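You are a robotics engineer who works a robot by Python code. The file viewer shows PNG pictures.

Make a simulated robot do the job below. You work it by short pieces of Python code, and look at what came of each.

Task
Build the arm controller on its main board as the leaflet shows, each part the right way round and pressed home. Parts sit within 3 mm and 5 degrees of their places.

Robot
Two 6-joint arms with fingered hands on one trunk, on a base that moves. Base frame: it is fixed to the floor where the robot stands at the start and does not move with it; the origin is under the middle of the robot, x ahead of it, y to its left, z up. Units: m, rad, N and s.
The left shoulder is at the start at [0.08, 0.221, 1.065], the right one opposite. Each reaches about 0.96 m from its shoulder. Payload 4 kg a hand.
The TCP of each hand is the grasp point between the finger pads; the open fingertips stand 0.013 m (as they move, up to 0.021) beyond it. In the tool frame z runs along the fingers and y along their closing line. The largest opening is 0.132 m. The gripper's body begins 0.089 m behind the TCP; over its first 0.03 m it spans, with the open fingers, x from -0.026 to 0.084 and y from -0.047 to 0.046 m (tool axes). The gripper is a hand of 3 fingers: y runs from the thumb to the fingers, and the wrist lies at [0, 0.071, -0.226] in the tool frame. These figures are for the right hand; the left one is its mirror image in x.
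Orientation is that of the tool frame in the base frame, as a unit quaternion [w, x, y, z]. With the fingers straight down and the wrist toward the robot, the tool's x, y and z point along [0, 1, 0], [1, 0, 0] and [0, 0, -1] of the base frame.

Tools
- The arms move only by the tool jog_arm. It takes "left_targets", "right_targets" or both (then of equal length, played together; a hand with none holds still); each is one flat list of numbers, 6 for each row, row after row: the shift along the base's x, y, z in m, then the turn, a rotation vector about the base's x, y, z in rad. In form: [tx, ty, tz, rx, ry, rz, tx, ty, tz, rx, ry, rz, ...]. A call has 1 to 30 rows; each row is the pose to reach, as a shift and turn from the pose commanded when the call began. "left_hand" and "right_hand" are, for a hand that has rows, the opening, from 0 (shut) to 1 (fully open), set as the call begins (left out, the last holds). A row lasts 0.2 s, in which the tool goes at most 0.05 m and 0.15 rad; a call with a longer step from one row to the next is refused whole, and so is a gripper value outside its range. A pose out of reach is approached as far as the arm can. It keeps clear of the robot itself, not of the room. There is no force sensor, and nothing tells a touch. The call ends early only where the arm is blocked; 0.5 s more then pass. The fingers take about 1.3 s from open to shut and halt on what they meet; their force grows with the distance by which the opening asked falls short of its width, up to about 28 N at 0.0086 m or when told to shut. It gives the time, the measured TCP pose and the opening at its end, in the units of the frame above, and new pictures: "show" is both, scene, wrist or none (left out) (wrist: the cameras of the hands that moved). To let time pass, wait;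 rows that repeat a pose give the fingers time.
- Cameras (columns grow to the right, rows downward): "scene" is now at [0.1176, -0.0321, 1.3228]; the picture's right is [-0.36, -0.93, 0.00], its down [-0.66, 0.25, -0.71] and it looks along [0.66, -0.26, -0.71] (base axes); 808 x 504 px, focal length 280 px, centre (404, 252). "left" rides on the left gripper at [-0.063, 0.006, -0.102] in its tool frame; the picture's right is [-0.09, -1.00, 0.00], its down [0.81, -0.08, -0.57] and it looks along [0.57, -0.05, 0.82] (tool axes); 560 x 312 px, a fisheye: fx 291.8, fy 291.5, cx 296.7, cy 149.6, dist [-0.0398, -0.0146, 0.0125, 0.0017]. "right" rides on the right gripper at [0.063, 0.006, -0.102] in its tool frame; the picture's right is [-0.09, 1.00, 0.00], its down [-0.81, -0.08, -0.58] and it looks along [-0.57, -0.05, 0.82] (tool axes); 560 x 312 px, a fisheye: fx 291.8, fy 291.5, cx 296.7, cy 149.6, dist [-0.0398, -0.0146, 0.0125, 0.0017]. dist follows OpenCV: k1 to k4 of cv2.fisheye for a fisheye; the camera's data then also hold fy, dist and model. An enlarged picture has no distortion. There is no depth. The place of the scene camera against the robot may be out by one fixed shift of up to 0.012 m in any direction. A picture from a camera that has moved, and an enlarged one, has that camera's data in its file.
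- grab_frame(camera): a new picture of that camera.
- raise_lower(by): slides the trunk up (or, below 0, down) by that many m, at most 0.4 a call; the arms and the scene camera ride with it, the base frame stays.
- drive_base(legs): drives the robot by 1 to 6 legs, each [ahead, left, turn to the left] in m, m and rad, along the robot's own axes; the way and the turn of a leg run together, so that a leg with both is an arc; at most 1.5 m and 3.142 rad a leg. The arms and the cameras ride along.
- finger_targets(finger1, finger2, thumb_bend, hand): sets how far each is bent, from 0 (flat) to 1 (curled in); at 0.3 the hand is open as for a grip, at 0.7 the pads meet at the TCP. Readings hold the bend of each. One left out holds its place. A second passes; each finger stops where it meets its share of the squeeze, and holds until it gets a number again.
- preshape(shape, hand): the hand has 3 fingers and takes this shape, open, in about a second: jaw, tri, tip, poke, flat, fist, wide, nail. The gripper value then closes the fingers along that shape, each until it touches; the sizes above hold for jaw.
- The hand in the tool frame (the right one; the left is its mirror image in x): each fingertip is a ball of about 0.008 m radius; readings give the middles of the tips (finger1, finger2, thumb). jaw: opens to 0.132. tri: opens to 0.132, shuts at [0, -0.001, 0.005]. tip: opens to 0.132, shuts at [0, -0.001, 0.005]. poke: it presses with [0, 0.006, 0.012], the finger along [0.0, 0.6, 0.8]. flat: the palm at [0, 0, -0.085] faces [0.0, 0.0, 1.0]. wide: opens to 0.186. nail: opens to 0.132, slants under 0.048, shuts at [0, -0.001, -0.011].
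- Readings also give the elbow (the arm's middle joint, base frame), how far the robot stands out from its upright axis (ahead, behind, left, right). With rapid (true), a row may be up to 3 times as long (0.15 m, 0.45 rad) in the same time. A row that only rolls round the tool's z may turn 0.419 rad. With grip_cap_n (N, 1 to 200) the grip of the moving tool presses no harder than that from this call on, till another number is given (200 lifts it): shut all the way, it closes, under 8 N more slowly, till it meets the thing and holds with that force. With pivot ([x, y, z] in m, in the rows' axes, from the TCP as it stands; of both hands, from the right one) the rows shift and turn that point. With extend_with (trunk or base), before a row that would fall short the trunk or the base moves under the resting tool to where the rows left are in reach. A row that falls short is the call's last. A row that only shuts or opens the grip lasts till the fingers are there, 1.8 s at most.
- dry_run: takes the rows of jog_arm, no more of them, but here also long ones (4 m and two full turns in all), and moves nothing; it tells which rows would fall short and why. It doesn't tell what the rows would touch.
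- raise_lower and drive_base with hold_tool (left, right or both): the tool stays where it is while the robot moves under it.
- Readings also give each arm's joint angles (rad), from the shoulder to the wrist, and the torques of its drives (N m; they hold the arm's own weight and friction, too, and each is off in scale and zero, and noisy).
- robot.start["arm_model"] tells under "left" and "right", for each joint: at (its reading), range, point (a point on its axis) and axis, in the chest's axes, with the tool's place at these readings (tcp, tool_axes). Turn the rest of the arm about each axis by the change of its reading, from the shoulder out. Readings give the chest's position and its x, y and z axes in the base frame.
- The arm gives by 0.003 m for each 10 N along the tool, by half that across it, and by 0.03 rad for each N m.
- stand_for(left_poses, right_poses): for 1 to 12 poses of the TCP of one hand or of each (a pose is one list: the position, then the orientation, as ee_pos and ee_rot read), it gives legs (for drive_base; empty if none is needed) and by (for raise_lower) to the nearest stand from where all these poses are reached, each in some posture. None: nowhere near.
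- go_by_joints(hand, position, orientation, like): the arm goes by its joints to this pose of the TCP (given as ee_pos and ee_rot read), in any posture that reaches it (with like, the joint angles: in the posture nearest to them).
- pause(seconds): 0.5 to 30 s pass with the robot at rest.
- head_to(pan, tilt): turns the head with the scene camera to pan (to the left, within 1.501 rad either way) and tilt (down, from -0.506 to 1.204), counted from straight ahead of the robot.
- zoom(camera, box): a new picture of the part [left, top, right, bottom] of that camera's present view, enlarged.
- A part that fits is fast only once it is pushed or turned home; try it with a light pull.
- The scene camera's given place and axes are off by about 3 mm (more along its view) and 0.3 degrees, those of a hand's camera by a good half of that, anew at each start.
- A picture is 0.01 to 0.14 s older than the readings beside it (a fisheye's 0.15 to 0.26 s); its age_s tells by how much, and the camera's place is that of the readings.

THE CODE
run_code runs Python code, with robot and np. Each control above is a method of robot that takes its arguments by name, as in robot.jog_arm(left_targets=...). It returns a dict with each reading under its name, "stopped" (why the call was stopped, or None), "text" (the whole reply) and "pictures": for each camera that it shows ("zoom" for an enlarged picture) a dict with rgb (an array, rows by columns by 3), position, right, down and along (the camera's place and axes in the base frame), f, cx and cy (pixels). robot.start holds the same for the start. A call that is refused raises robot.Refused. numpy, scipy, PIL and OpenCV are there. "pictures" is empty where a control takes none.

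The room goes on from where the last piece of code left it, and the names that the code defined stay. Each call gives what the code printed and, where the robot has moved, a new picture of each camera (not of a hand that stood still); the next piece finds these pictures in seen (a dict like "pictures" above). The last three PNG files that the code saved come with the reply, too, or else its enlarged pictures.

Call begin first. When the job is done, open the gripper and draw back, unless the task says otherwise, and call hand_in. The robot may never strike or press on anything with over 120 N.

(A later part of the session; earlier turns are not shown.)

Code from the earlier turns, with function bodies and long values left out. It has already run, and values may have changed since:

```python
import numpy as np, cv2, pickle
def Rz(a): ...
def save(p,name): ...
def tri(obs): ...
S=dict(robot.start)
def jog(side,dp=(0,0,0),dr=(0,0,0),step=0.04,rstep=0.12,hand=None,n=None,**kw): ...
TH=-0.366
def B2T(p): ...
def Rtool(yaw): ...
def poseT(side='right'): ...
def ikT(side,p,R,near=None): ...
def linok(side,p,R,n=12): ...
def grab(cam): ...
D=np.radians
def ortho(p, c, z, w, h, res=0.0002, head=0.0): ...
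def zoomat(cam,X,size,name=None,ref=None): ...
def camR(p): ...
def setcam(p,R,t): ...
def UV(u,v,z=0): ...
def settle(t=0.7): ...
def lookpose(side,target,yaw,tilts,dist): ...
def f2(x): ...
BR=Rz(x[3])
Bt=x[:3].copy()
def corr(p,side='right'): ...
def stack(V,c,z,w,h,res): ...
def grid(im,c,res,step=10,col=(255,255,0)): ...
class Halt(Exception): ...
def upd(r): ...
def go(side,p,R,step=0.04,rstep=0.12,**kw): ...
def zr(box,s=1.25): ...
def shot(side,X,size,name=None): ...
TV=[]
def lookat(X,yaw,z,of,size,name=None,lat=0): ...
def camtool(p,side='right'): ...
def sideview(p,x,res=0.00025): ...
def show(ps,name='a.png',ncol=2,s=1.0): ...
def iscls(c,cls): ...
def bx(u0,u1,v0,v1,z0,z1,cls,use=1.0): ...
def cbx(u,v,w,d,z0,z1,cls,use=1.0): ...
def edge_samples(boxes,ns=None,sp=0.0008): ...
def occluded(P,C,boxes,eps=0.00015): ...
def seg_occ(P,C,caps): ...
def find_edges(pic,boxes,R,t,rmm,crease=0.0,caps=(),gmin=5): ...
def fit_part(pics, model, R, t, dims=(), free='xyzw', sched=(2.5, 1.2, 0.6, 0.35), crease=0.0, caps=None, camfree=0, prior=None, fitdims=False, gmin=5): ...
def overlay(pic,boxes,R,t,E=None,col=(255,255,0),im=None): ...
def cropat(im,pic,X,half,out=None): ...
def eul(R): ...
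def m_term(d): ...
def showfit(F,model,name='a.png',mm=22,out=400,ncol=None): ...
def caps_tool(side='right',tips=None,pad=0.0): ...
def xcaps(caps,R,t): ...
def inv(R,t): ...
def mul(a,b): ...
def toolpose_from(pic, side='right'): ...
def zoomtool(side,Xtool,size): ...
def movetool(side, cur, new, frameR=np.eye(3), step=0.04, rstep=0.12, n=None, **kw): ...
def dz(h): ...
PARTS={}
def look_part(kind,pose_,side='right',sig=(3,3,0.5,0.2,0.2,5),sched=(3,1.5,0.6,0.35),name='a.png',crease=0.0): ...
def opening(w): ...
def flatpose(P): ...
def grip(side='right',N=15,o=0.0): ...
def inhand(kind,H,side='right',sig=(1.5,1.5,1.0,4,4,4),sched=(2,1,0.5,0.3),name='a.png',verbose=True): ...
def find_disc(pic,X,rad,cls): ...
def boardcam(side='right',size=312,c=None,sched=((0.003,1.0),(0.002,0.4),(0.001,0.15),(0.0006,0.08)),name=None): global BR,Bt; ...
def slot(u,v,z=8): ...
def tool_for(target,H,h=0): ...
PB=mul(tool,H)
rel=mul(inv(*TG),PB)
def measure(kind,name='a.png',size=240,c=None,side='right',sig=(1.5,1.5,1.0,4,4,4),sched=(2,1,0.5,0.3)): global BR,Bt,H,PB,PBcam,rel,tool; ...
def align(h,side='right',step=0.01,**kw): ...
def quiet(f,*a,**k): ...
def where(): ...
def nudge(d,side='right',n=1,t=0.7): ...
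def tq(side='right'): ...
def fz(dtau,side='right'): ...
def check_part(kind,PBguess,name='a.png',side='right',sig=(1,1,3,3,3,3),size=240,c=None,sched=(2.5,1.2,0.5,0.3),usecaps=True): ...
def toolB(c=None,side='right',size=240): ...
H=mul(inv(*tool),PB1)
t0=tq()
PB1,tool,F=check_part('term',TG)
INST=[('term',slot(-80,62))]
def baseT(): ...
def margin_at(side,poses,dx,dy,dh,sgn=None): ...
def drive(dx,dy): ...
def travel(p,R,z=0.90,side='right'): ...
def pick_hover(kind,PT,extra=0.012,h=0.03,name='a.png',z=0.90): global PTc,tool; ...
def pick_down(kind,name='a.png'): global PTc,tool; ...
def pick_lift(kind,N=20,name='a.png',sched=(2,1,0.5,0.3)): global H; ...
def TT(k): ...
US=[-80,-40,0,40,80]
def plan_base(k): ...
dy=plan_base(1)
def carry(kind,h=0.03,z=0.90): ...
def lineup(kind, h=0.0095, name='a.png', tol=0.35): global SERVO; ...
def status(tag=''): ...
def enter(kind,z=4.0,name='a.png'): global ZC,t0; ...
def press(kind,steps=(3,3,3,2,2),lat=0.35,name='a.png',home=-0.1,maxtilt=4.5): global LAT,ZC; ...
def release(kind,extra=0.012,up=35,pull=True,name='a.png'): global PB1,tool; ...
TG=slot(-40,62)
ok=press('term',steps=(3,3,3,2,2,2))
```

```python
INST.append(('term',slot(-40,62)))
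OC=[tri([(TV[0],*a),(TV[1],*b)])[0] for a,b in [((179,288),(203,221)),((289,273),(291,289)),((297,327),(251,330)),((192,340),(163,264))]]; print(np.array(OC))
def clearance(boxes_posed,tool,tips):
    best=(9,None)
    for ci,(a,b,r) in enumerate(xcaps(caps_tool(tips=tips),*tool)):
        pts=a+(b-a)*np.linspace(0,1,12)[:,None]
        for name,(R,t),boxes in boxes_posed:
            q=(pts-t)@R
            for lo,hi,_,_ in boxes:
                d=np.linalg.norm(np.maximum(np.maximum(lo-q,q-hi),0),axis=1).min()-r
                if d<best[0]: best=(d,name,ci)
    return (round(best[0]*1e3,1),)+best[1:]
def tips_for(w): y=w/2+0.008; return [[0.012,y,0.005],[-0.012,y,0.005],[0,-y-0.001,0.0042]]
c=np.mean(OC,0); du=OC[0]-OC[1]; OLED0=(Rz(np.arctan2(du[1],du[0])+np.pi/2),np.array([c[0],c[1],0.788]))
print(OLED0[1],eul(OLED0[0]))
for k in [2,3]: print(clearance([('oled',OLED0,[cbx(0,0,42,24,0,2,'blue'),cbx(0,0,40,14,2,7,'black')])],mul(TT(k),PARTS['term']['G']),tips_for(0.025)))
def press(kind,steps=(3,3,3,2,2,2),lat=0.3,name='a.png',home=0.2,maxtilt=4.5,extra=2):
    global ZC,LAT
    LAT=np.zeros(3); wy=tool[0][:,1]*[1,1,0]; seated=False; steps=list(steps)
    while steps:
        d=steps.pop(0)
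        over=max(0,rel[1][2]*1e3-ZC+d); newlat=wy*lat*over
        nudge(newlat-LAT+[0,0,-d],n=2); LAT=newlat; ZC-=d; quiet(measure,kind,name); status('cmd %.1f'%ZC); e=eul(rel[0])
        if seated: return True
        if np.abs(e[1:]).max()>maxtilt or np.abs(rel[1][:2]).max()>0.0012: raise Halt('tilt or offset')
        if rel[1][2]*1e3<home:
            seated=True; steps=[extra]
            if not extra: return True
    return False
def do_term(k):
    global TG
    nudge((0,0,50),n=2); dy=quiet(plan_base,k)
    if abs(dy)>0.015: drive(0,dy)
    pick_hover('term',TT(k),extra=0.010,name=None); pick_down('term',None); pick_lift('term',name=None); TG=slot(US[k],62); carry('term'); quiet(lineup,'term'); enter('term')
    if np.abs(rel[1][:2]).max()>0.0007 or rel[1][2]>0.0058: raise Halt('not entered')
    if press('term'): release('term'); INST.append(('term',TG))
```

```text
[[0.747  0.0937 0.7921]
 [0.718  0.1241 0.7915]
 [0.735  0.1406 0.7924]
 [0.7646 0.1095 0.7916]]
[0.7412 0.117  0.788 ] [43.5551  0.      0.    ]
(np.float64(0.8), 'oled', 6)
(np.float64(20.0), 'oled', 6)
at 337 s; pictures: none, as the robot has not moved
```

```python
G0=PARTS['term']['G']; PARTS['term']['G']=(G0[0],np.array([0,0,0.0167]))
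nudge((0,0,50),n=2); dy=quiet(plan_base,2); print(dy)
if abs(dy)>0.015: drive(0,dy)
pick_hover('term',TT(2),extra=0.007,name=None); pick_down('term','b.png'); pick_lift('term',name=None); TG=slot(US[2],62); carry('term'); quiet(lineup,'term'); enter('term')
if np.abs(rel[1][:2]).max()>0.0007 or rel[1][2]>0.0058: raise Halt('not entered')
if press('term'): release('term'); INST.append(('term',TG))
PARTS['term']['G']=G0
```

```text
-0.04
base [ 0.2047 -0.1435 -0.003 ]
part T [0.697  0.1328 0.7902] [0.3516 0.0356 0.1191] [(126, 103, 0.047)] | tool-grasp in part frame mm [-0.17  1.82 28.91] deg [-0.08 -0.17 -0.2 ]
part T [0.6969 0.1323 0.7907] [ 0.4142 -0.0479  0.1313] [(126, 101, 0.03)] | tool-grasp in part frame mm [ 0.46 -0.53 -0.19] deg [-0.18 -0.11 -0.18]
grip w 0.0119 [[0.0114, 0.0136, 0.0052], [-0.0121, 0.0126, 0.0052], [0.0002, -0.0131, 0.0024]]
in hand mm [-0.65 -0.42 15.02] rot(tool axes) [ 2.54 -0.42  1.41] sd [0.15 0.12 0.22 0.42 0.26 0.17] [(112, 96, 0.017)]
enter seat [ 0.11 -0.24  5.21] ypr [-0.1  0.  -0.5] tool [61.6 -0.7 27.9] H [-0.6 -0.8 14.7] F [ 1.4 -1.9  1. ]
cmd 1.0 seat [ 0.02 -0.17  4.55] ypr [ 0.  -0.8 -0.7] tool [61.3 -0.5 26.9] H [-0.4 -0.9 14.3] F [ 3.2 -1.9  2.6]
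cmd -2.0 seat [0.1  0.09 3.43] ypr [-0.1 -2.  -1.1] tool [61.1 -0.2 25.7] H [-0.4 -1.1 14.2] F [ 5.7 -2.   3.7]
cmd -5.0 seat [0.17 0.26 2.21] ypr [-0.  -2.5 -0.8] tool [61.1 -0.1 24.2] H [-0.5 -1.1 14. ] F [ 4.9 -2.   4.8]
cmd -7.0 seat [-0.04  0.09 -0.08] ypr [-0.  -1.3 -0.4] tool [61.2 -0.  21.6] H [-0.3 -0.8 13.7] F [ 5.3 -2.6  4.7]
cmd -9.0 seat [-0.    0.25 -0.42] ypr [ 0.  -0.9  0.1] tool [61.4 -0.1 21.2] H [-0.4 -0.7 13.6] F [ 4.9 -2.8  6.3]
pull seat [ 0.01  0.23 -0.39] ypr [-0.  -0.9  0.6] tool [61.4 -0.4 22.6] H [-0.8 -0.9 14.9] F [ 4.9  1.5 -6. ]
board: n 451 inl 449 res 0.007 shift mm [1.1 0.1 1.2] rot [-0.12 -0.07 -0.03]
>> seat err [ 0.1   0.38 -1.  ] ypr [-0.09 -0.9   0.55] [(126, 126, 0.019)] sd [0.09 0.13 0.28 0.27 0.32 0.16] | tool [61.65 -0.79 57.84]
at 381 s; pictures: scene, right, left, b.png, a.png
```

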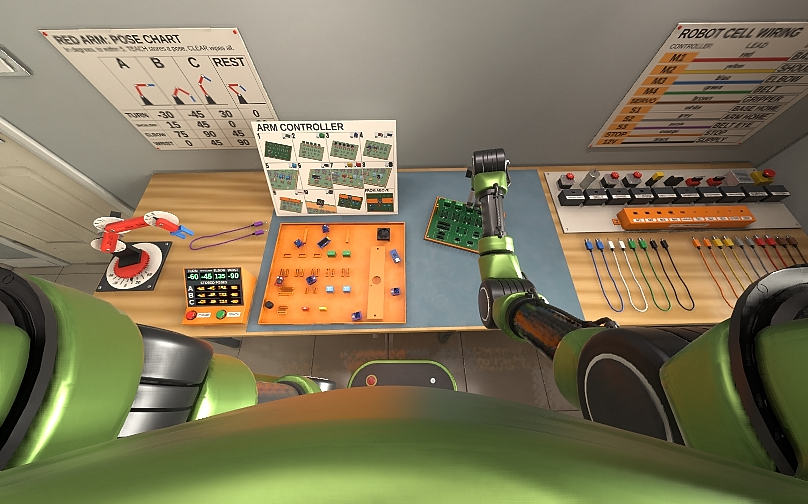

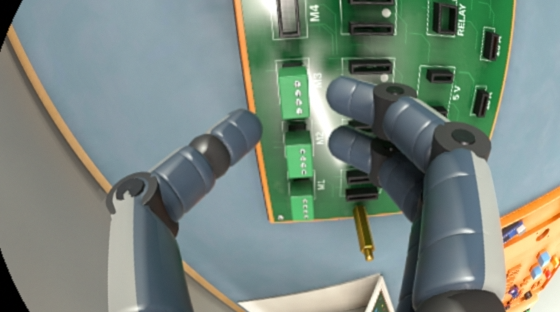

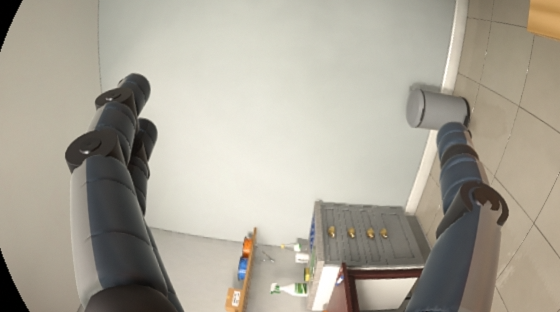

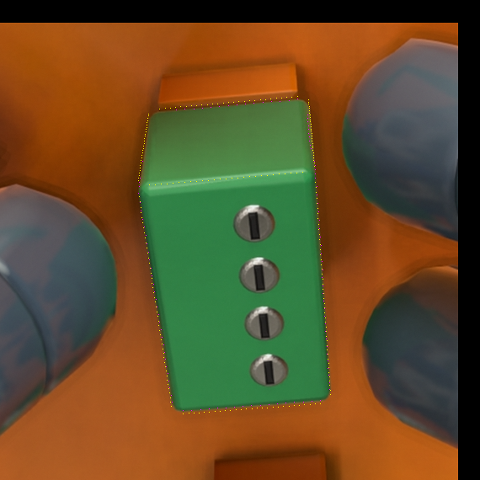

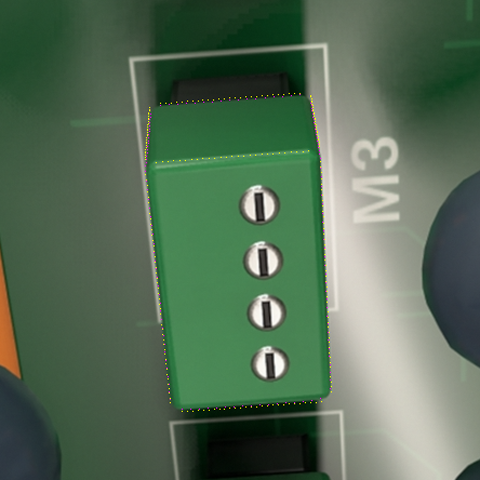

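```python
_measure=measure
def measure(kind,name='a.png',size=300,c=None,**k): return _measure(kind,name,size,c,**k)
def repress(kind,target,extra=0.012,N=20,steps=(3,3),name='a.png'):
    global TG,tool,H,t0,ZC,PB1
    TG=target; P=PARTS[kind]; jog('right',hand=opening(P['width']+extra),grip_cap_n=200)
    Tt=mul((BR,Bt),mul(TG,P['G'])); travel(Tt[1]+[0,0,0.035],Tt[0],z=max(0.848,Tt[1][2]+0.035)); settle()
    PB1,tool,F=check_part(kind,TG,name=None); G=mul(flatpose(PB1),P['G'])
    movetool('right',tool,(G[0],G[1]+[0,0,0.018]),BR,step=0.015); jog('right',[0,0,-0.018],n=3); settle(); grip(N=N)
    tool=toolB(); H=mul(inv(*tool),PB1); quiet(measure,kind,None); t0=tq(); ZC=rel[1][2]*1e3; status('held')
    press(kind,steps=steps,home=-5,name=None); release(kind,extra=extra,name=name)
repress('term',slot(-40,62),steps=(3,3,2))
do_term(3)
```

```text
board: n 337 inl 334 res 0.005 shift mm [ 0.1 -0.4 -0.1] rot [-0.02 -0.01  0.03]
>> seat err [ 0.03  0.59 -0.69] ypr [-0.18 -1.38 -0.11] [(126, 122, 0.026)] sd [0.09 0.14 0.28 0.29 0.33 0.16] | tool [62.96 40.49 57.6 ]
grip w 0.0138 [[0.0113, 0.0117, 0.005], [-0.0124, 0.0117, 0.0054], [-0.0004, -0.0141, 0.0033]]
held seat [ 0.04  0.5  -0.23] ypr [ 0.1 -2.3  0.2] tool [61.2 39.9 20.4] H [-0.6 -0.8 12.6] F [0. 0. 0.]
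cmd -3.2 seat [ 0.23  0.53 -0.37] ypr [-0.  -3.3  0. ] tool [61.2 40.  20. ] H [-0.5 -1.  12.4] F [-0.3 -2.1  3.8]
cmd -6.2 seat [ 0.22  0.5  -0.42] ypr [-0.1 -4.1  0.2] tool [61.1 40.  19.7] H [-0.5 -1.1 12.1] F [ 1.1 -2.1  5.3]
cmd -8.2 seat [ 0.2   0.47 -0.34] ypr [-0.2 -4.2  0.3] tool [60.7 40.  19.3] H [-0.5 -1.4 11.7] F [ 2.  -2.9  7.4]
pull seat [ 0.21  0.38 -0.23] ypr [-0.2 -3.   0.6] tool [61.2 39.8 20.7] H [-0.6 -1.1 13. ] F [-2.6  0.9 -4.7]
board: n 300 inl 298 res 0.006 shift mm [ 1.4 -0.1 -0.2] rot [-0.04 -0.08  0.  ]
>> seat err [-0.04  0.5   0.02] ypr [-0.14 -2.13  0.41] [(126, 123, 0.017)] sd [0.09 0.14 0.28 0.28 0.33 0.17] | tool [60.5  40.15 57.08]
base [ 0.1992 -0.1771 -0.003 ]
part T [0.6962 0.0833 0.7904] [0.2792 0.0167 0.1175] [(126, 109, 0.034)] | tool-grasp in part frame mm [ 0.86  1.18 30.13] deg [-0.11  0.2  -0.26]
part T [0.6965 0.0834 0.7913] [ 0.397  -0.0343  0.1117] [(126, 103, 0.023)] | tool-grasp in part frame mm [ 0.54 -0.02 -0.8 ] deg [-0.14 -0.18 -0.32]
grip w 0.0118 [[0.012, 0.0131, 0.0046], [-0.0123, 0.0132, 0.0047], [-0.0005, -0.0122, 0.0031]]
in hand mm [ 0.06  0.78 11.64] rot(tool axes) [ 3.47  0.   -0.89] sd [0.16 0.11 0.21 0.41 0.27 0.17] [(113, 110, 0.024)]
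enter seat [0.4  0.13 4.82] ypr [ 0.3  2.2 -0.3] tool [ 62.8 -39.7  24.3] H [-0.  -0.  11.5] F [-2.1  0.7  2.7]
cmd 1.0 seat [0.29 0.31 4.27] ypr [ 0.4  1.4 -0.4] tool [ 62.4 -39.5  23.5] H [-0.  -0.2 11.3] F [ 2.1 -0.6  2.2]
cmd -2.0 seat [0.29 0.51 2.81] ypr [ 0.5  1.5 -0.6] tool [ 62.4 -39.3  21.7] H [ 0.1 -0.2 10.9] F [ 0.8 -0.3  6.1]
cmd -5.0 seat [0.29 0.59 1.96] ypr [ 0.5  1.3 -0.8] tool [ 62.3 -39.2  20.7] H [ 0.1 -0.3 10.7] F [ 3.3 -0.9  6.6]
cmd -7.0 seat [ 0.1   0.3  -0.42] ypr [ 0.4  1.1 -0.3] tool [ 62.2 -39.4  18.1] H [ 0.2 -0.2 10.5] F [ 3.1 -0.9  5.5]
cmd -9.0 seat [ 0.08  0.22 -0.47] ypr [0.4 0.5 0.1] tool [ 62.4 -39.5  17.6] H [ 0.1  0.  10. ] F [1.7 0.5 9. ]
pull seat [ 0.12  0.2  -0.39] ypr [0.3 0.8 0.4] tool [ 62.5 -39.7  18.9] H [-0.1 -0.1 11.3] F [ 0.3  3.3 -4.1]
board: n 522 inl 519 res 0.009 shift mm [ 0.1 -0.2  0.6] rot [ 0.   -0.03  0.02]
>> seat err [ 0.14  0.4  -0.87] ypr [0.32 0.75 0.54] [(126, 125, 0.02)] sd [0.09 0.13 0.28 0.27 0.32 0.17] | tool [ 61.97 -39.85  54.25]
at 440 s; pictures: scene, right, left, a.png
```

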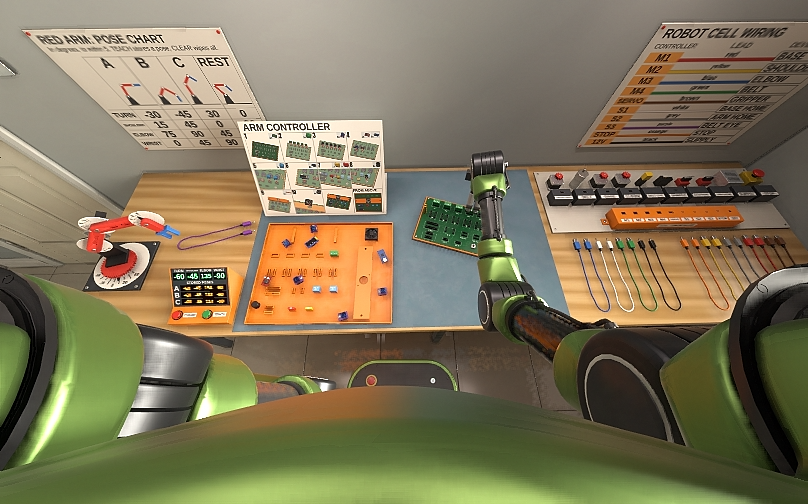

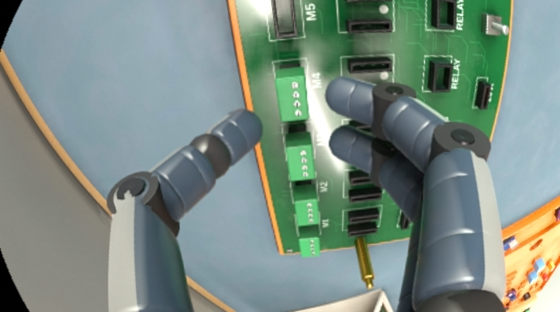

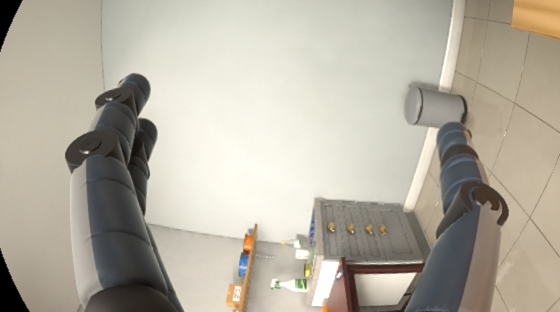

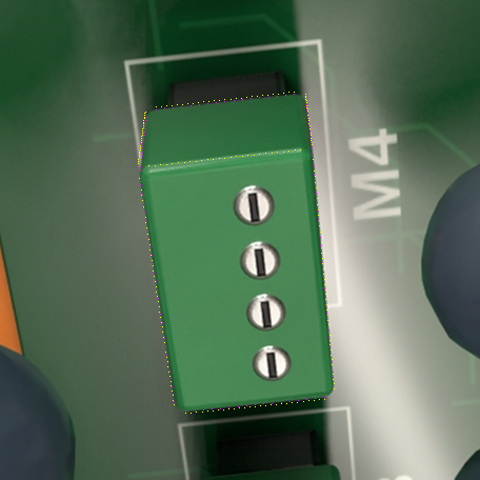

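```python
do_term(4)
TG=slot(-40,62); P=PARTS['term']
Tt=mul((BR,Bt),mul(TG,P['G'])); travel(Tt[1]+[0,0,0.035],Tt[0],z=0.875); settle()
PB1,tool,F=check_part('term',TG,name=None); G=mul(flatpose(PB1),P['G'])
movetool('right',tool,(G[0],G[1]+[0,0,0.018]),BR,step=0.015); jog('right',[0,0,-0.018],n=3); settle(); grip(N=10)
tool=toolB(); H=mul(inv(*tool),PB1); quiet(measure,'term',None); t0=tq(); status('held')
for i in range(3):
    if eul(rel[0])[1]>0.3: break
    nudge((1.0,0,-1.0)); quiet(measure,'term',None); status('lean')
jog('right',hand=opening(0.027)); settle(0.5); nudge((0,0,40),n=3); PB1,tool,F=check_part('term',PB,name=None)
```

```text
base [ 0.1981 -0.2412  0.001 ]
part T [0.6969 0.0354 0.7913] [0.2928 0.0027 0.1039] [(126, 104, 0.027)] | tool-grasp in part frame mm [-0.46  3.72 29.06] deg [-0.02 -0.16  0.05]
part T [0.6972 0.036  0.7913] [0.3867 0.0033 0.0882] [(126, 111, 0.028)] | tool-grasp in part frame mm [-0.03 -0.36 -0.29] deg [-0.51 -0.18 -0.05]
grip w 0.0121 [[0.0127, 0.0139, 0.0045], [-0.0121, 0.0144, 0.0052], [-0.0002, -0.0121, 0.0033]]
in hand mm [-0.44  0.02 12.18] rot(tool axes) [ 3.88 -0.37 -0.57] sd [0.16 0.11 0.21 0.42 0.27 0.17] [(114, 111, 0.024)]
enter seat [0.42 0.31 4.84] ypr [ 0.4  2.6 -0.1] tool [ 61.9 -80.2  25.1] H [-0.5 -1.  12.3] F [-0.8 -0.5  2.9]
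cmd 1.0 seat [0.37 0.23 3.91] ypr [ 0.3  2.3 -0.2] tool [ 61.8 -80.2  23.9] H [-0.4 -1.  11.9] F [ 1.  -0.9  4.9]
cmd -2.0 seat [0.36 0.35 2.76] ypr [ 0.3  2.3 -0.3] tool [ 61.9 -80.   22.5] H [-0.4 -0.9 11.7] F [-0.4 -1.5  7.1]
cmd -5.0 seat [0.26 0.34 1.95] ypr [ 0.3  1.8 -0.2] tool [ 61.7 -80.   21.4] H [-0.3 -1.  11.4] F [ 3.5 -2.1  7.9]
cmd -7.0 seat [ 0.08  0.11 -0.26] ypr [ 0.2  1.5 -0. ] tool [ 61.6 -80.   18.5] H [-0.1 -0.9 10.8] F [ 3.  -1.1  7.4]
cmd -9.0 seat [ 0.09  0.17 -0.46] ypr [ 0.1  0.9 -0. ] tool [ 61.5 -80.   18.2] H [-0.2 -0.9 10.7] F [ 0.8 -1.4 10.1]
pull seat [ 0.04  0.09 -0.25] ypr [ 0.1  1.2 -0. ] tool [ 61.7 -80.   19.5] H [-0.1 -0.8 11.8] F [-0.4 -1.  -3.5]
board: n 402 inl 396 res 0.015 shift mm [0.4 0.1 1. ] rot [-0.    0.02 -0.12]
>> seat err [ 0.16  0.44 -0.96] ypr [0.12 1.3  0.33] [(126, 126, 0.025)] sd [0.09 0.14 0.28 0.28 0.33 0.16] | tool [ 62.21 -80.17  54.51]
board: n 315 inl 315 res 0.006 shift mm [ 0.3 -0.7  1. ] rot [-0.02 -0.01 -0.06]
>> seat err [ 0.03  0.53 -0.26] ypr [-0.12 -1.9   0.29] [(126, 125, 0.019)] sd [0.09 0.14 0.27 0.28 0.33 0.16] | tool [62.96 40.89 56.56]
grip w 0.0141 [[0.013, 0.0148, 0.0052], [-0.0118, 0.0143, 0.0049], [0.0009, -0.0139, 0.0033]]
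held seat [0.23 0.42 0.3 ] ypr [-0.2 -2.8  0.4] tool [62.2 40.  21.3] H [-0.5 -0.1 13. ] F [0. 0. 0.]
lean seat [0.26 0.44 0.29] ypr [-0.1 -3.  -0.6] tool [62.3 40.3 20.9] H [-0.2 -0.  12.6] F [-3.4 -1.   3.2]
lean seat [0.23 0.43 0.4 ] ypr [-0.1 -2.8 -0.6] tool [62.5 40.3 20.7] H [-0.2  0.3 12.3] F [-4.8 -0.7  5.9]
lean seat [0.33 0.51 0.24] ypr [-0.1 -2.4 -0.9] tool [63.1 40.5 20.5] H [-0.1  0.7 12.3] F [-6.7 -0.4  7.2]
board: n 363 inl 358 res 0.006 shift mm [ 1.1 -0.3  0.1] rot [-0.01  0.02 -0.03]
>> seat err [ 0.04  0.68 -0.21] ypr [ 0.05 -1.44 -0.74] [(126, 125, 0.03)] sd [0.09 0.14 0.28 0.27 0.33 0.16] | tool [64.1  40.44 58.48]
at 498 s; pictures: scene, right, left, a.png
```

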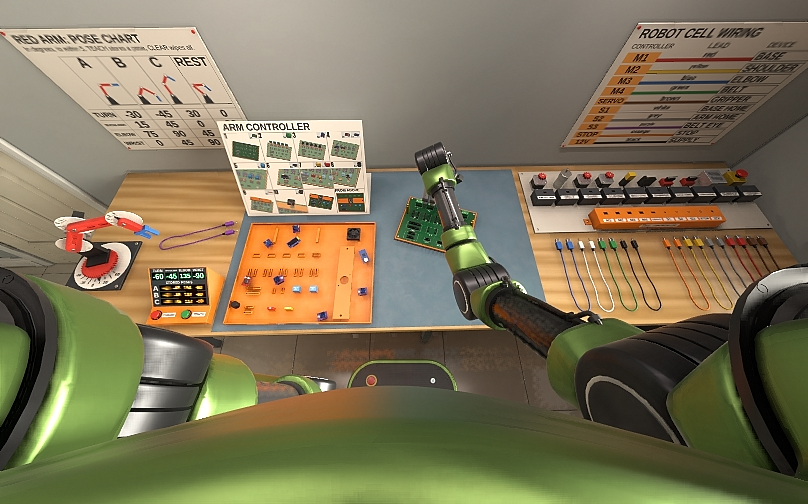

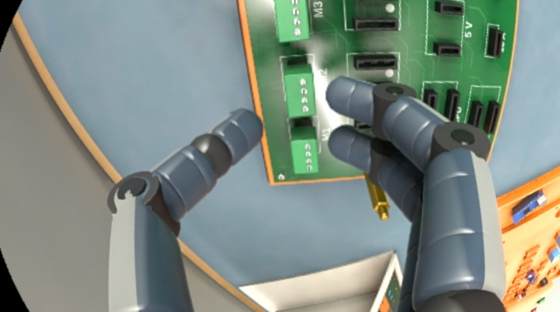

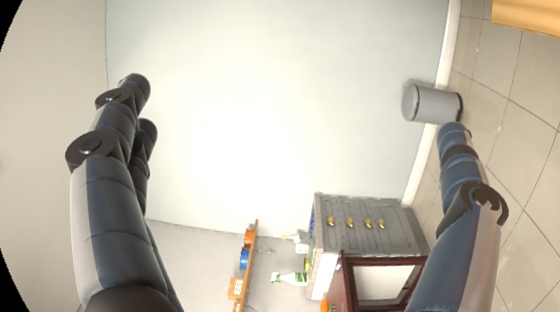

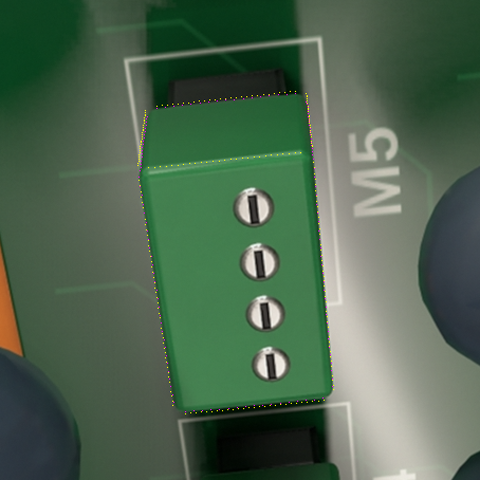

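```python
jog('right',[0,0,0.05],n=2,hand=1.0)
p,R=lookpose('right',BR@UV(0,62,10)+Bt,115,(0,-38),0.27); print(p,min((p+R@np.array([0,y,0.013]))[2] for y in(-0.08,0.08)))
p[2]=0.865; print(linok('right',p+[0,0,0.04],R))
go('right',p+[0,0,0.04],R); go('right',p,R); settle()
ims=[shot('right',BR@UV(u,62,10)+Bt,95) for u in(-60,0,60)]
show([i['rgb'][::-1,::-1] for i in ims],ncol=3)
```

```text
[ 0.7325 -0.4305  0.8408] 0.8305498734490239
0.4240612468636349
at 504 s; pictures: scene, right, a.png
```

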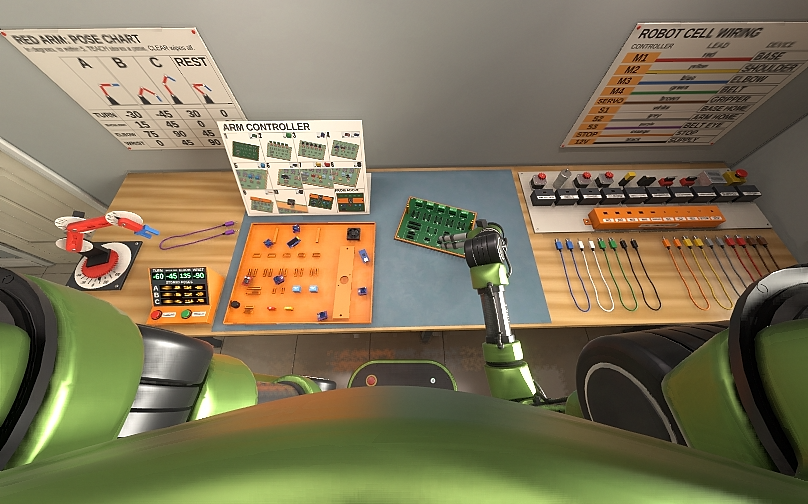

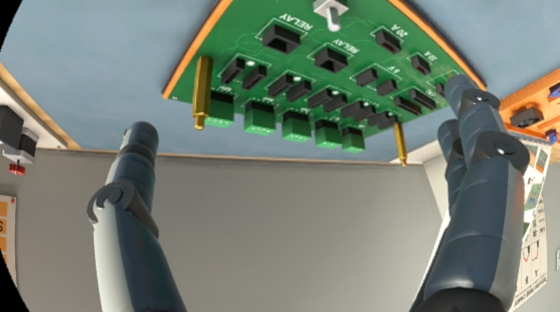

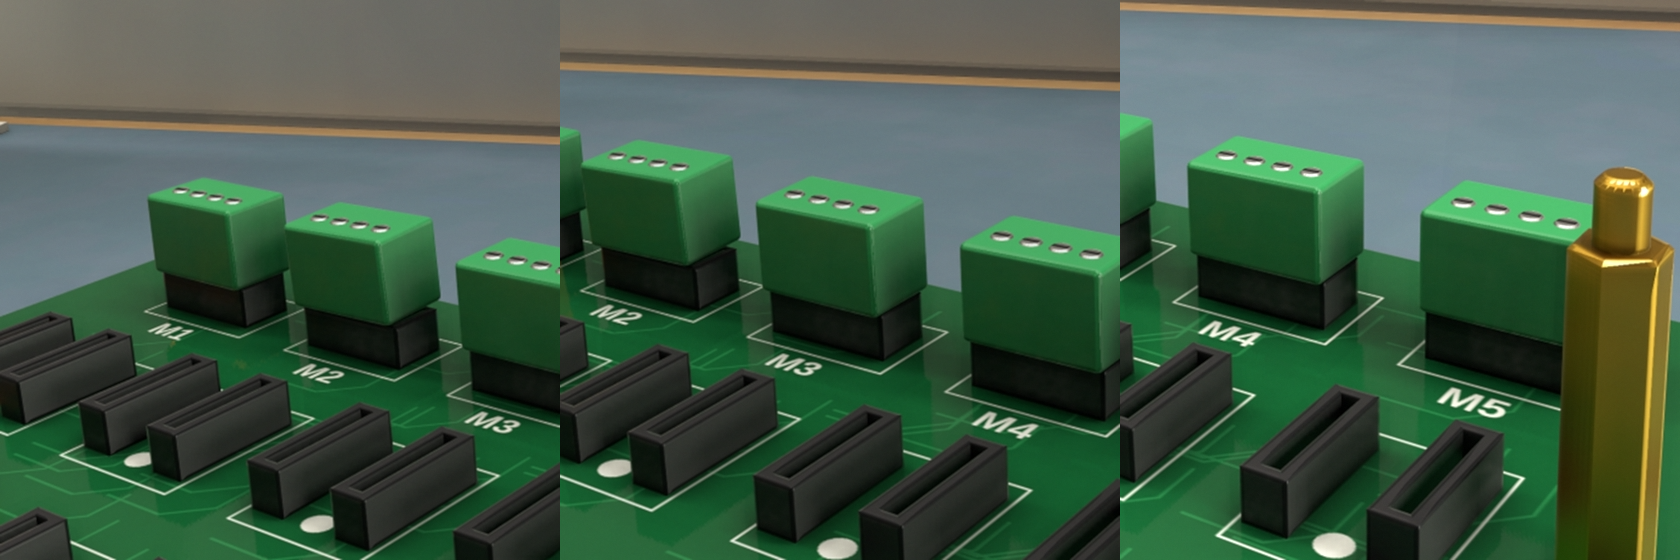

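```python
pb,_=boardcam('right',300,UV(0,10))
for u,im in zip(US,[ims[0],ims[0],ims[1],ims[1],ims[2]]):
    pic=setcam(im,camR(pb),pb['position']); T_=slot(u,62)
    F=fit_part([pic],m_term,T_[0],T_[1],dims=[24,15,16],free='xyzabw',sched=(3,2.2,1.2,0.6,0.35),prior=(T_[0],T_[1],np.array([0.5,0.5,3,8,8,2])),crease=0.5)
    print(u,((F['t']-T_[1])*1e3).round(2),eul(F['R']).round(1),F['stat'])
    if u==-40: F2=F
settle(5); a=shot('right',BR@UV(-40,62,12)+Bt,60)
show([cropat(overlay(F2['pics'][0],m_term([24,15,16]),F2['R'],F2['t']),F2['pics'][0],F2['t'],140,560)[::-1,::-1],a['rgb'][::-1,::-1]])
```

```text
board: n 502 inl 485 res 0.018 shift mm [ 0.4  1.  -0.9] rot [-0.01  0.02  0.13]
-80 [ 0.6  -0.07 -0.39] [-0.3  0.3  0.1] [(189, 116, 0.07)]
-40 [0.35 0.56 0.31] [ 0.  -1.3 -1.1] [(189, 133, 0.064)]
0 [ 0.69  0.35 -0.51] [-0.2 -0.4 -0.1] [(189, 161, 0.054)]
40 [ 0.47  0.03 -0.35] [-0.1  0.3 -0.3] [(189, 132, 0.046)]
80 [ 0.53  0.02 -0.33] [-0.1  1.  -0.3] [(189, 109, 0.047)]
at 509 s; pictures: scene, a.png
```

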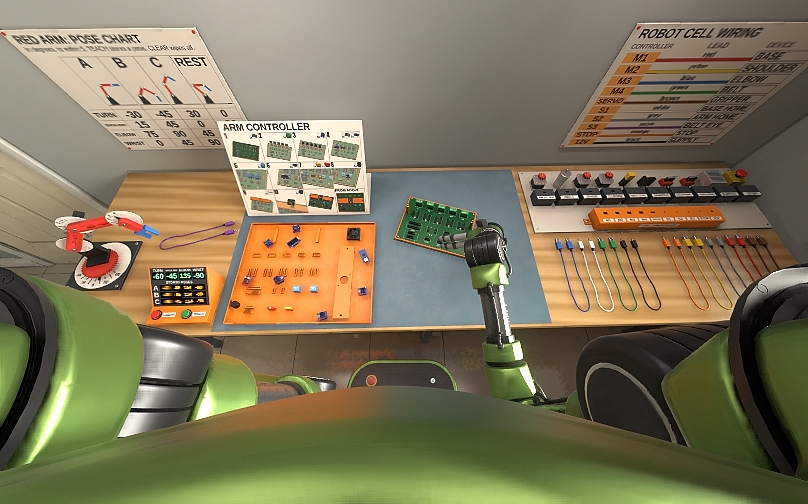

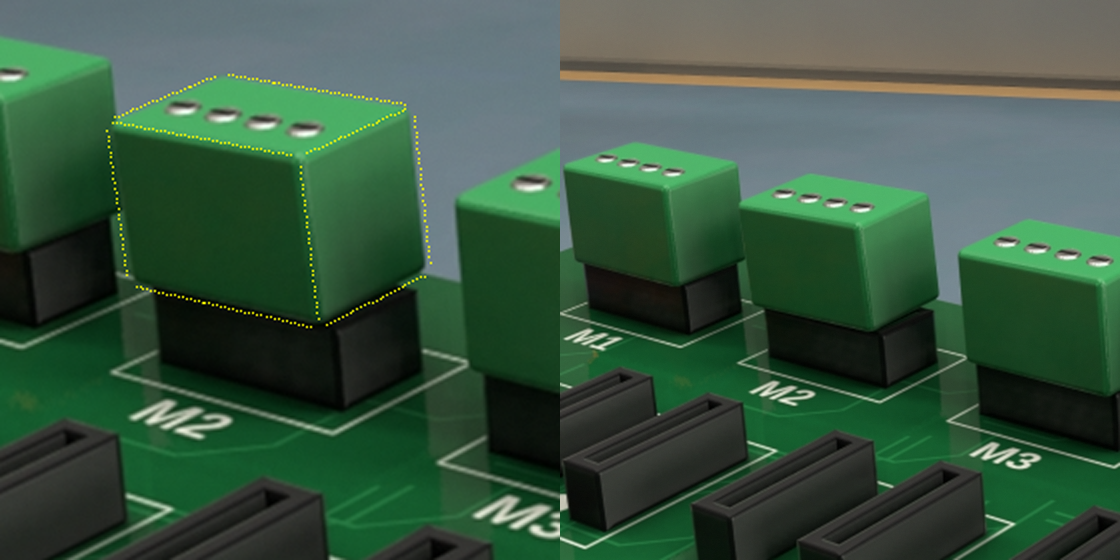

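```python
def release(kind,extra=0.012,up=35,pull=True,name='a.png'):
    global PB1,tool,ZC
    z=rel[1][2]*1e3
    if pull:
        nudge(-LAT+[0,0,z-ZC+2.2],n=3); quiet(measure,kind,None); status('pull'); nudge((0,0,-7.2),n=2); nudge((0,0,3.5))
    else: nudge(-LAT+[0,0,z-ZC-1.5],n=3)
    jog('right',hand=opening(PARTS[kind]['width']+extra)); settle(0.5); nudge((0,0,up),n=3)
    PB1,tool,F=check_part(kind,PB,name=name)
def repress(kind,target,extra=0.012,N=20,steps=(3,3),lat=0.0,name='a.png',z=0.875):
    global TG,tool,H,t0,ZC,PB1
    TG=target; P=PARTS[kind]; jog('right',hand=opening(P['width']+extra),grip_cap_n=200)
    Tt=mul((BR,Bt),mul(TG,P['G'])); travel(Tt[1]+[0,0,0.035],Tt[0],z=z); settle()
    PB1,tool,F=check_part(kind,TG,name=None); G=mul(TG,P['G'])
    movetool('right',tool,(G[0],G[1]+[0,0,0.018]),BR,step=0.015); jog('right',[0,0,-0.018],n=3); settle(); grip(N=N)
    tool=toolB(); H=mul(inv(*tool),PB1); quiet(measure,kind,None); t0=tq(); ZC=rel[1][2]*1e3; status('held')
    press(kind,steps=steps,home=-5,name=None,lat=lat); release(kind,extra=extra,name=name,pull=False)
repress('term',slot(-40,62),steps=(3,3,3,3),lat=0.0,z=0.90)
```

```text
board: n 332 inl 320 res 0.006 shift mm [-0.   0.5  0.2] rot [-0.05 -0.01 -0.02]
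>> seat err [ 0.08  0.73 -0.37] ypr [ 0.02 -1.47 -0.77] [(126, 126, 0.021)] sd [0.09 0.13 0.27 0.27 0.33 0.16] | tool [63.37 40.72 56.78]
grip w 0.0123 [[0.0126, 0.0126, 0.0047], [-0.0119, 0.0131, 0.0049], [0.0001, -0.0138, 0.0031]]
held seat [0.09 0.48 0.28] ypr [-0.1 -2.2 -1. ] tool [61.5 40.1 21.5] H [-0.3 -0.6 13.3] F [0. 0. 0.]
cmd -2.7 seat [0.14 0.43 0.26] ypr [-0.1 -2.6 -0.8] tool [61.8 40.1 21. ] H [-0.3 -0.3 12.8] F [-1.2  0.9  4.1]
cmd -5.7 seat [ 0.22  0.64 -0.09] ypr [ 0.1 -2.6 -1.9] tool [62.  40.4 20.6] H [-0.2 -0.1 12.7] F [-3.8 -0.8  7.4]
cmd -8.7 seat [ 0.18  0.69 -0.54] ypr [ 0.  -2.  -0.1] tool [62.  40.4 19.7] H [-0.3 -0.  12.3] F [-2.  -2.6  9.8]
cmd -11.7 seat [ 0.22  0.75 -0.74] ypr [ 0.  -1.2  0. ] tool [62.2 40.4 19.3] H [-0.3  0.1 12.1] F [-1.2 -2.7 11.8]
board: n 313 inl 312 res 0.006 shift mm [-0.4  0.   0.2] rot [ 0.03  0.01 -0.05]
>> seat err [ 0.08  0.75 -0.86] ypr [ 0.02 -0.41  0.49] [(126, 125, 0.025)] sd [0.09 0.14 0.28 0.28 0.33 0.17] | tool [61.34 40.5  54.91]
at 533 s; pictures: scene, right, a.png
```

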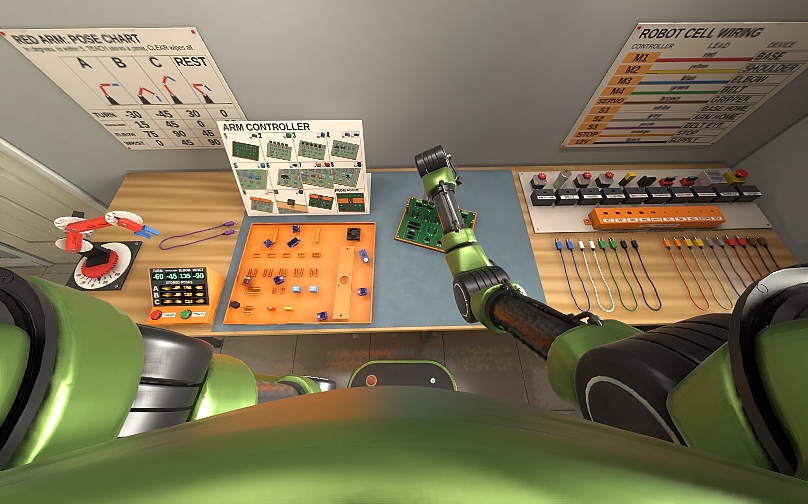

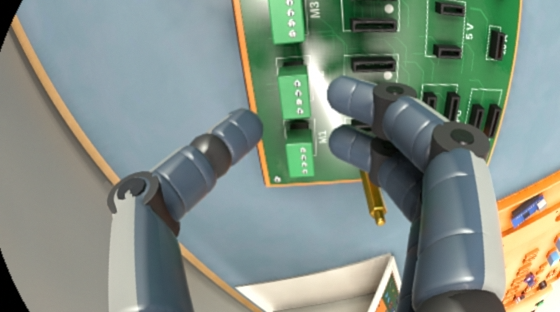

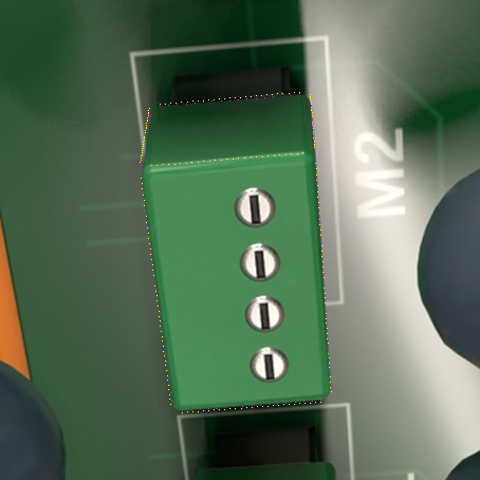

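```python
repress('term',slot(0,62),steps=(4,4,4),lat=0.1,z=0.85,name=None)
```

```text
board: n 359 inl 356 res 0.007 shift mm [0.4 0.8 0.5] rot [ 0.03 -0.15 -0.14]
>> seat err [ 0.12  0.4  -0.94] ypr [-0.1  -0.42  0.52] [(126, 125, 0.024)] sd [0.09 0.13 0.28 0.27 0.33 0.17] | tool [61.49  0.26 56.35]
grip w 0.0099 [[0.0122, 0.0127, 0.0058], [-0.0119, 0.0132, 0.0042], [-0.0002, -0.0126, 0.0043]]
held seat [ 0.16  0.28 -0.45] ypr [ 0.1 -1.9  0.3] tool [62.  -0.  20.7] H [-0.3 -0.2 13.1] F [0. 0. 0.]
cmd -4.4 seat [ 0.14  0.31 -0.42] ypr [ 0.1 -1.8  0.2] tool [62.   0.1 20.2] H [-0.2 -0.1 12.6] F [-1.7 -1.5  4.7]
cmd -8.4 seat [ 0.2   0.32 -0.56] ypr [ 0.  -2.3  0.1] tool [61.9  0.2 19.5] H [-0.1 -0.3 12.1] F [-1.4 -2.   9.8]
cmd -12.4 seat [ 0.09  0.37 -0.58] ypr [ 0.2 -1.1  0.1] tool [61.8  0.3 18.8] H [-0.1 -0.3 11.4] F [-0.8 -2.7 13.2]
board: n 360 inl 358 res 0.005 shift mm [-0.1 -0.3 -0.8] rot [-0.03  0.04 -0.02]
>> seat err [ 0.11  0.48 -0.94] ypr [ 0.12 -0.29  0.53] [(126, 125, 0.023)] sd [0.09 0.13 0.28 0.27 0.33 0.17] | tool [61.58 -0.22 54.49]
at 549 s; pictures: scene, right, 884_zoom.png, 891_zoom.png, 892_zoom.png
```

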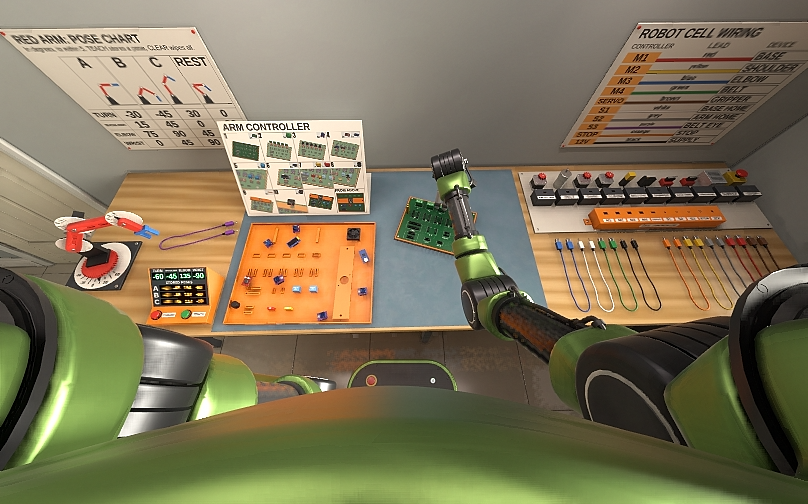

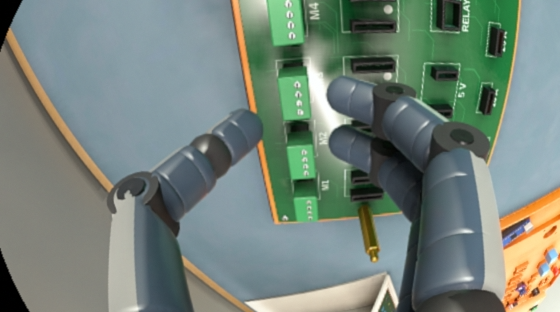

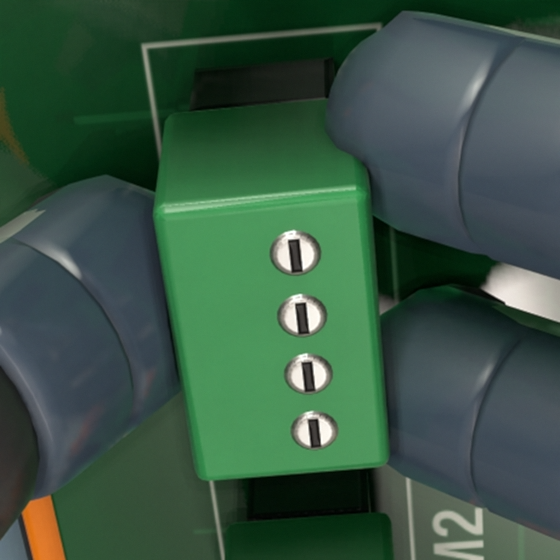

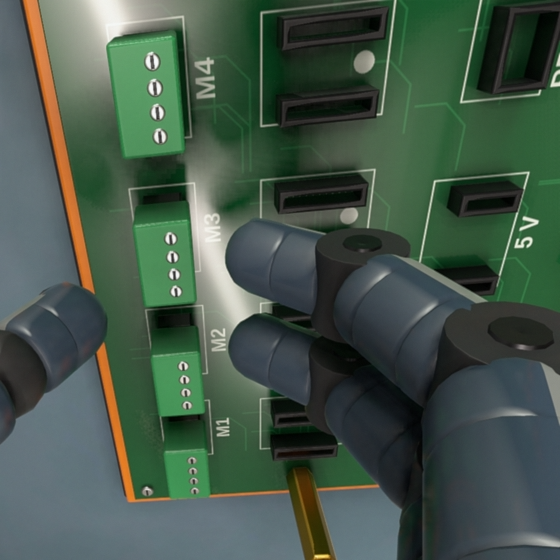

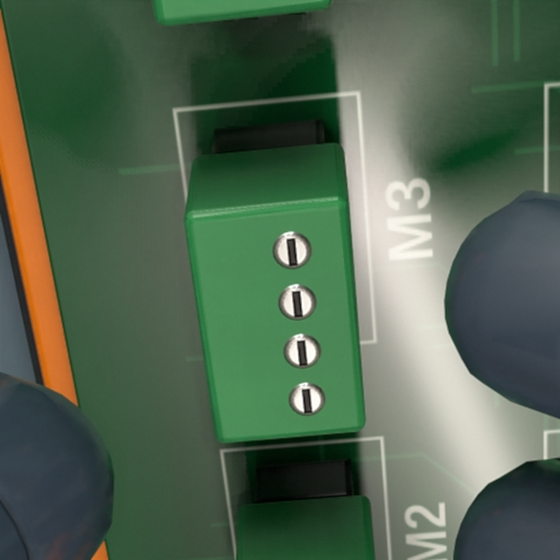

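```python
jog('right',[0,0,0.06],n=2,hand=1.0); settle()
g=grab('scene'); z=zoomat('scene',[0.65,0.06,0.79],175,ref=g)
def gridT(im,c,res,step=50):
    im=np.ascontiguousarray(im); H_,W_=im.shape[:2]
    for X in np.arange(0,1.2,step*1e-3):
        y=int(H_/2-(X-c[0])/res)
        if 0<y<H_: cv2.putText(im,'%.2f'%X,(0,y+4),0,0.4,(255,255,255))
        for Y in np.arange(-1,1,step*1e-3):
            x=int(W_/2-(Y-c[1])/res)
            if 0<x<W_ and 0<y<H_: cv2.circle(im,(x,y),2,(255,255,255),-1); cv2.putText(im,'%.2f'%Y,(x-14,12),0,0.4,(255,255,255))
    return im
save(gridT(ortho(z,[0.65,0.06],0.792,0.46,0.38,0.0004),[0.65,0.06],0.0004),'a.png')
```

```text
at 550 s; pictures: scene, right, a.png
```

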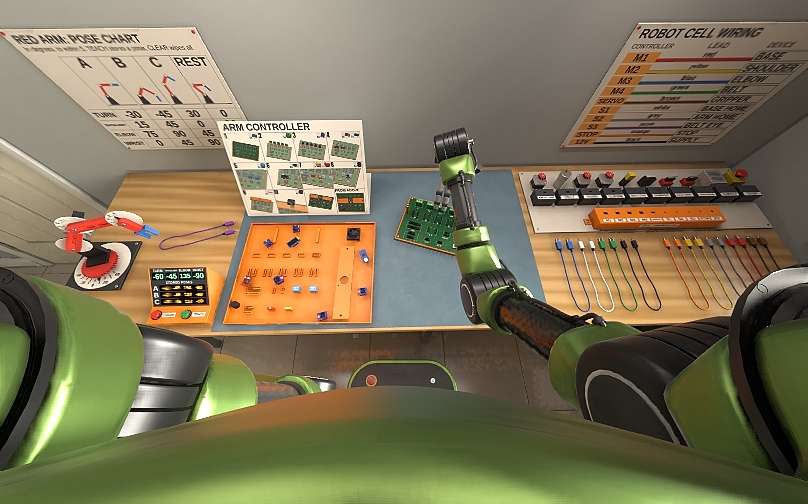

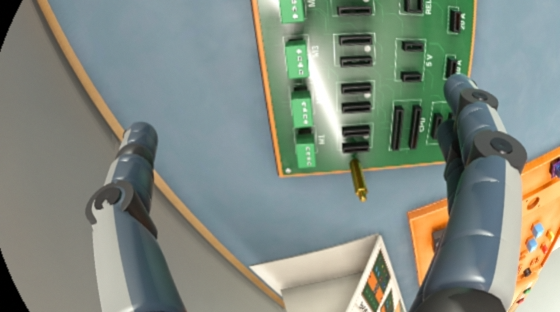

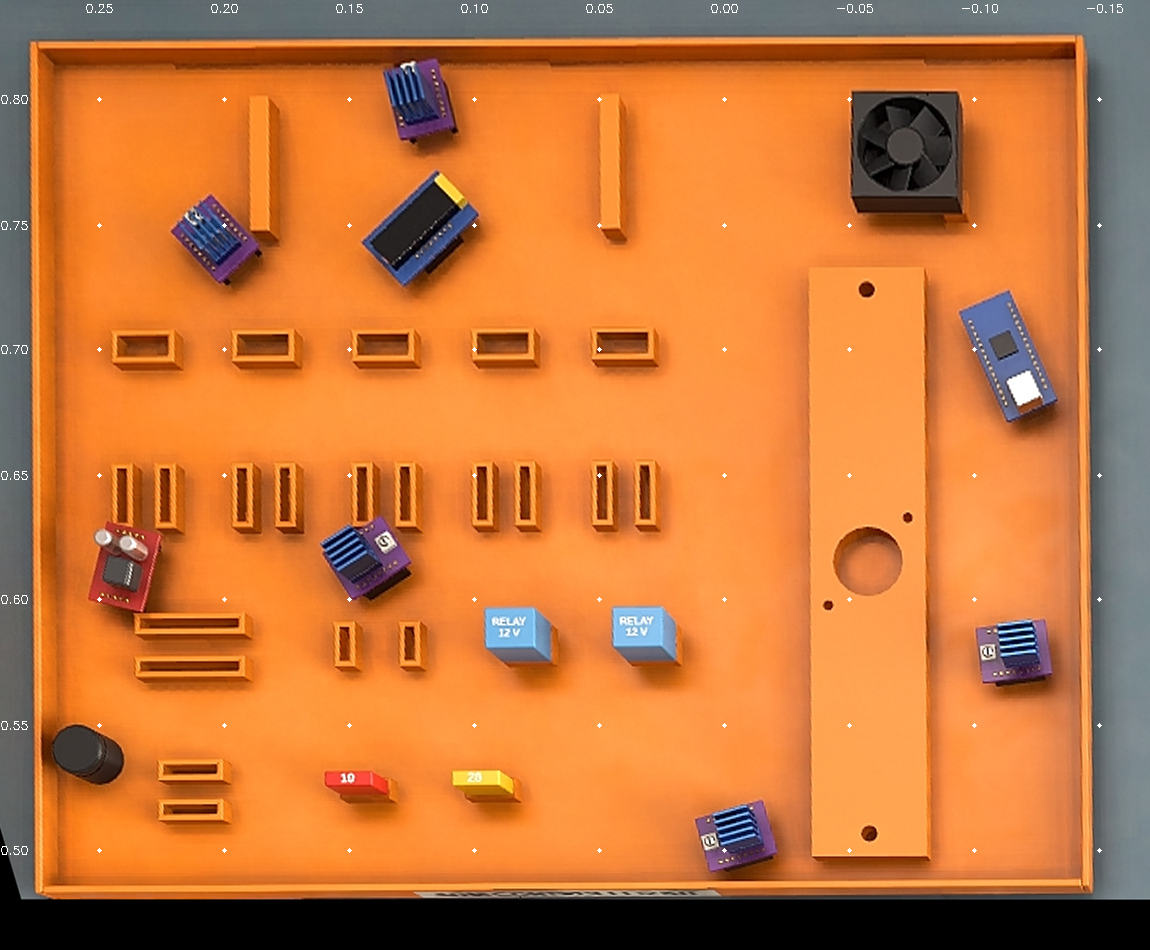

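```python
XB=np.array([0.575,-0.118,0.793])
travel([0.60,-0.14,0.90],Rtool(D(170)))
VD=[]
for y,z_,o in [(215,0.86,0.05),(180,0.855,0.01),(150,0.855,0.06),(128,0.85,0.02)]:
    try: VD.append(lookat(XB,y,z_,o,100))
    except Halt as e: print(y,e)
show(VD)
```

```text
128 not reachable -0.030 [ 0.5592 -0.1303  0.85  ]
at 560 s; pictures: scene, right, a.png
```

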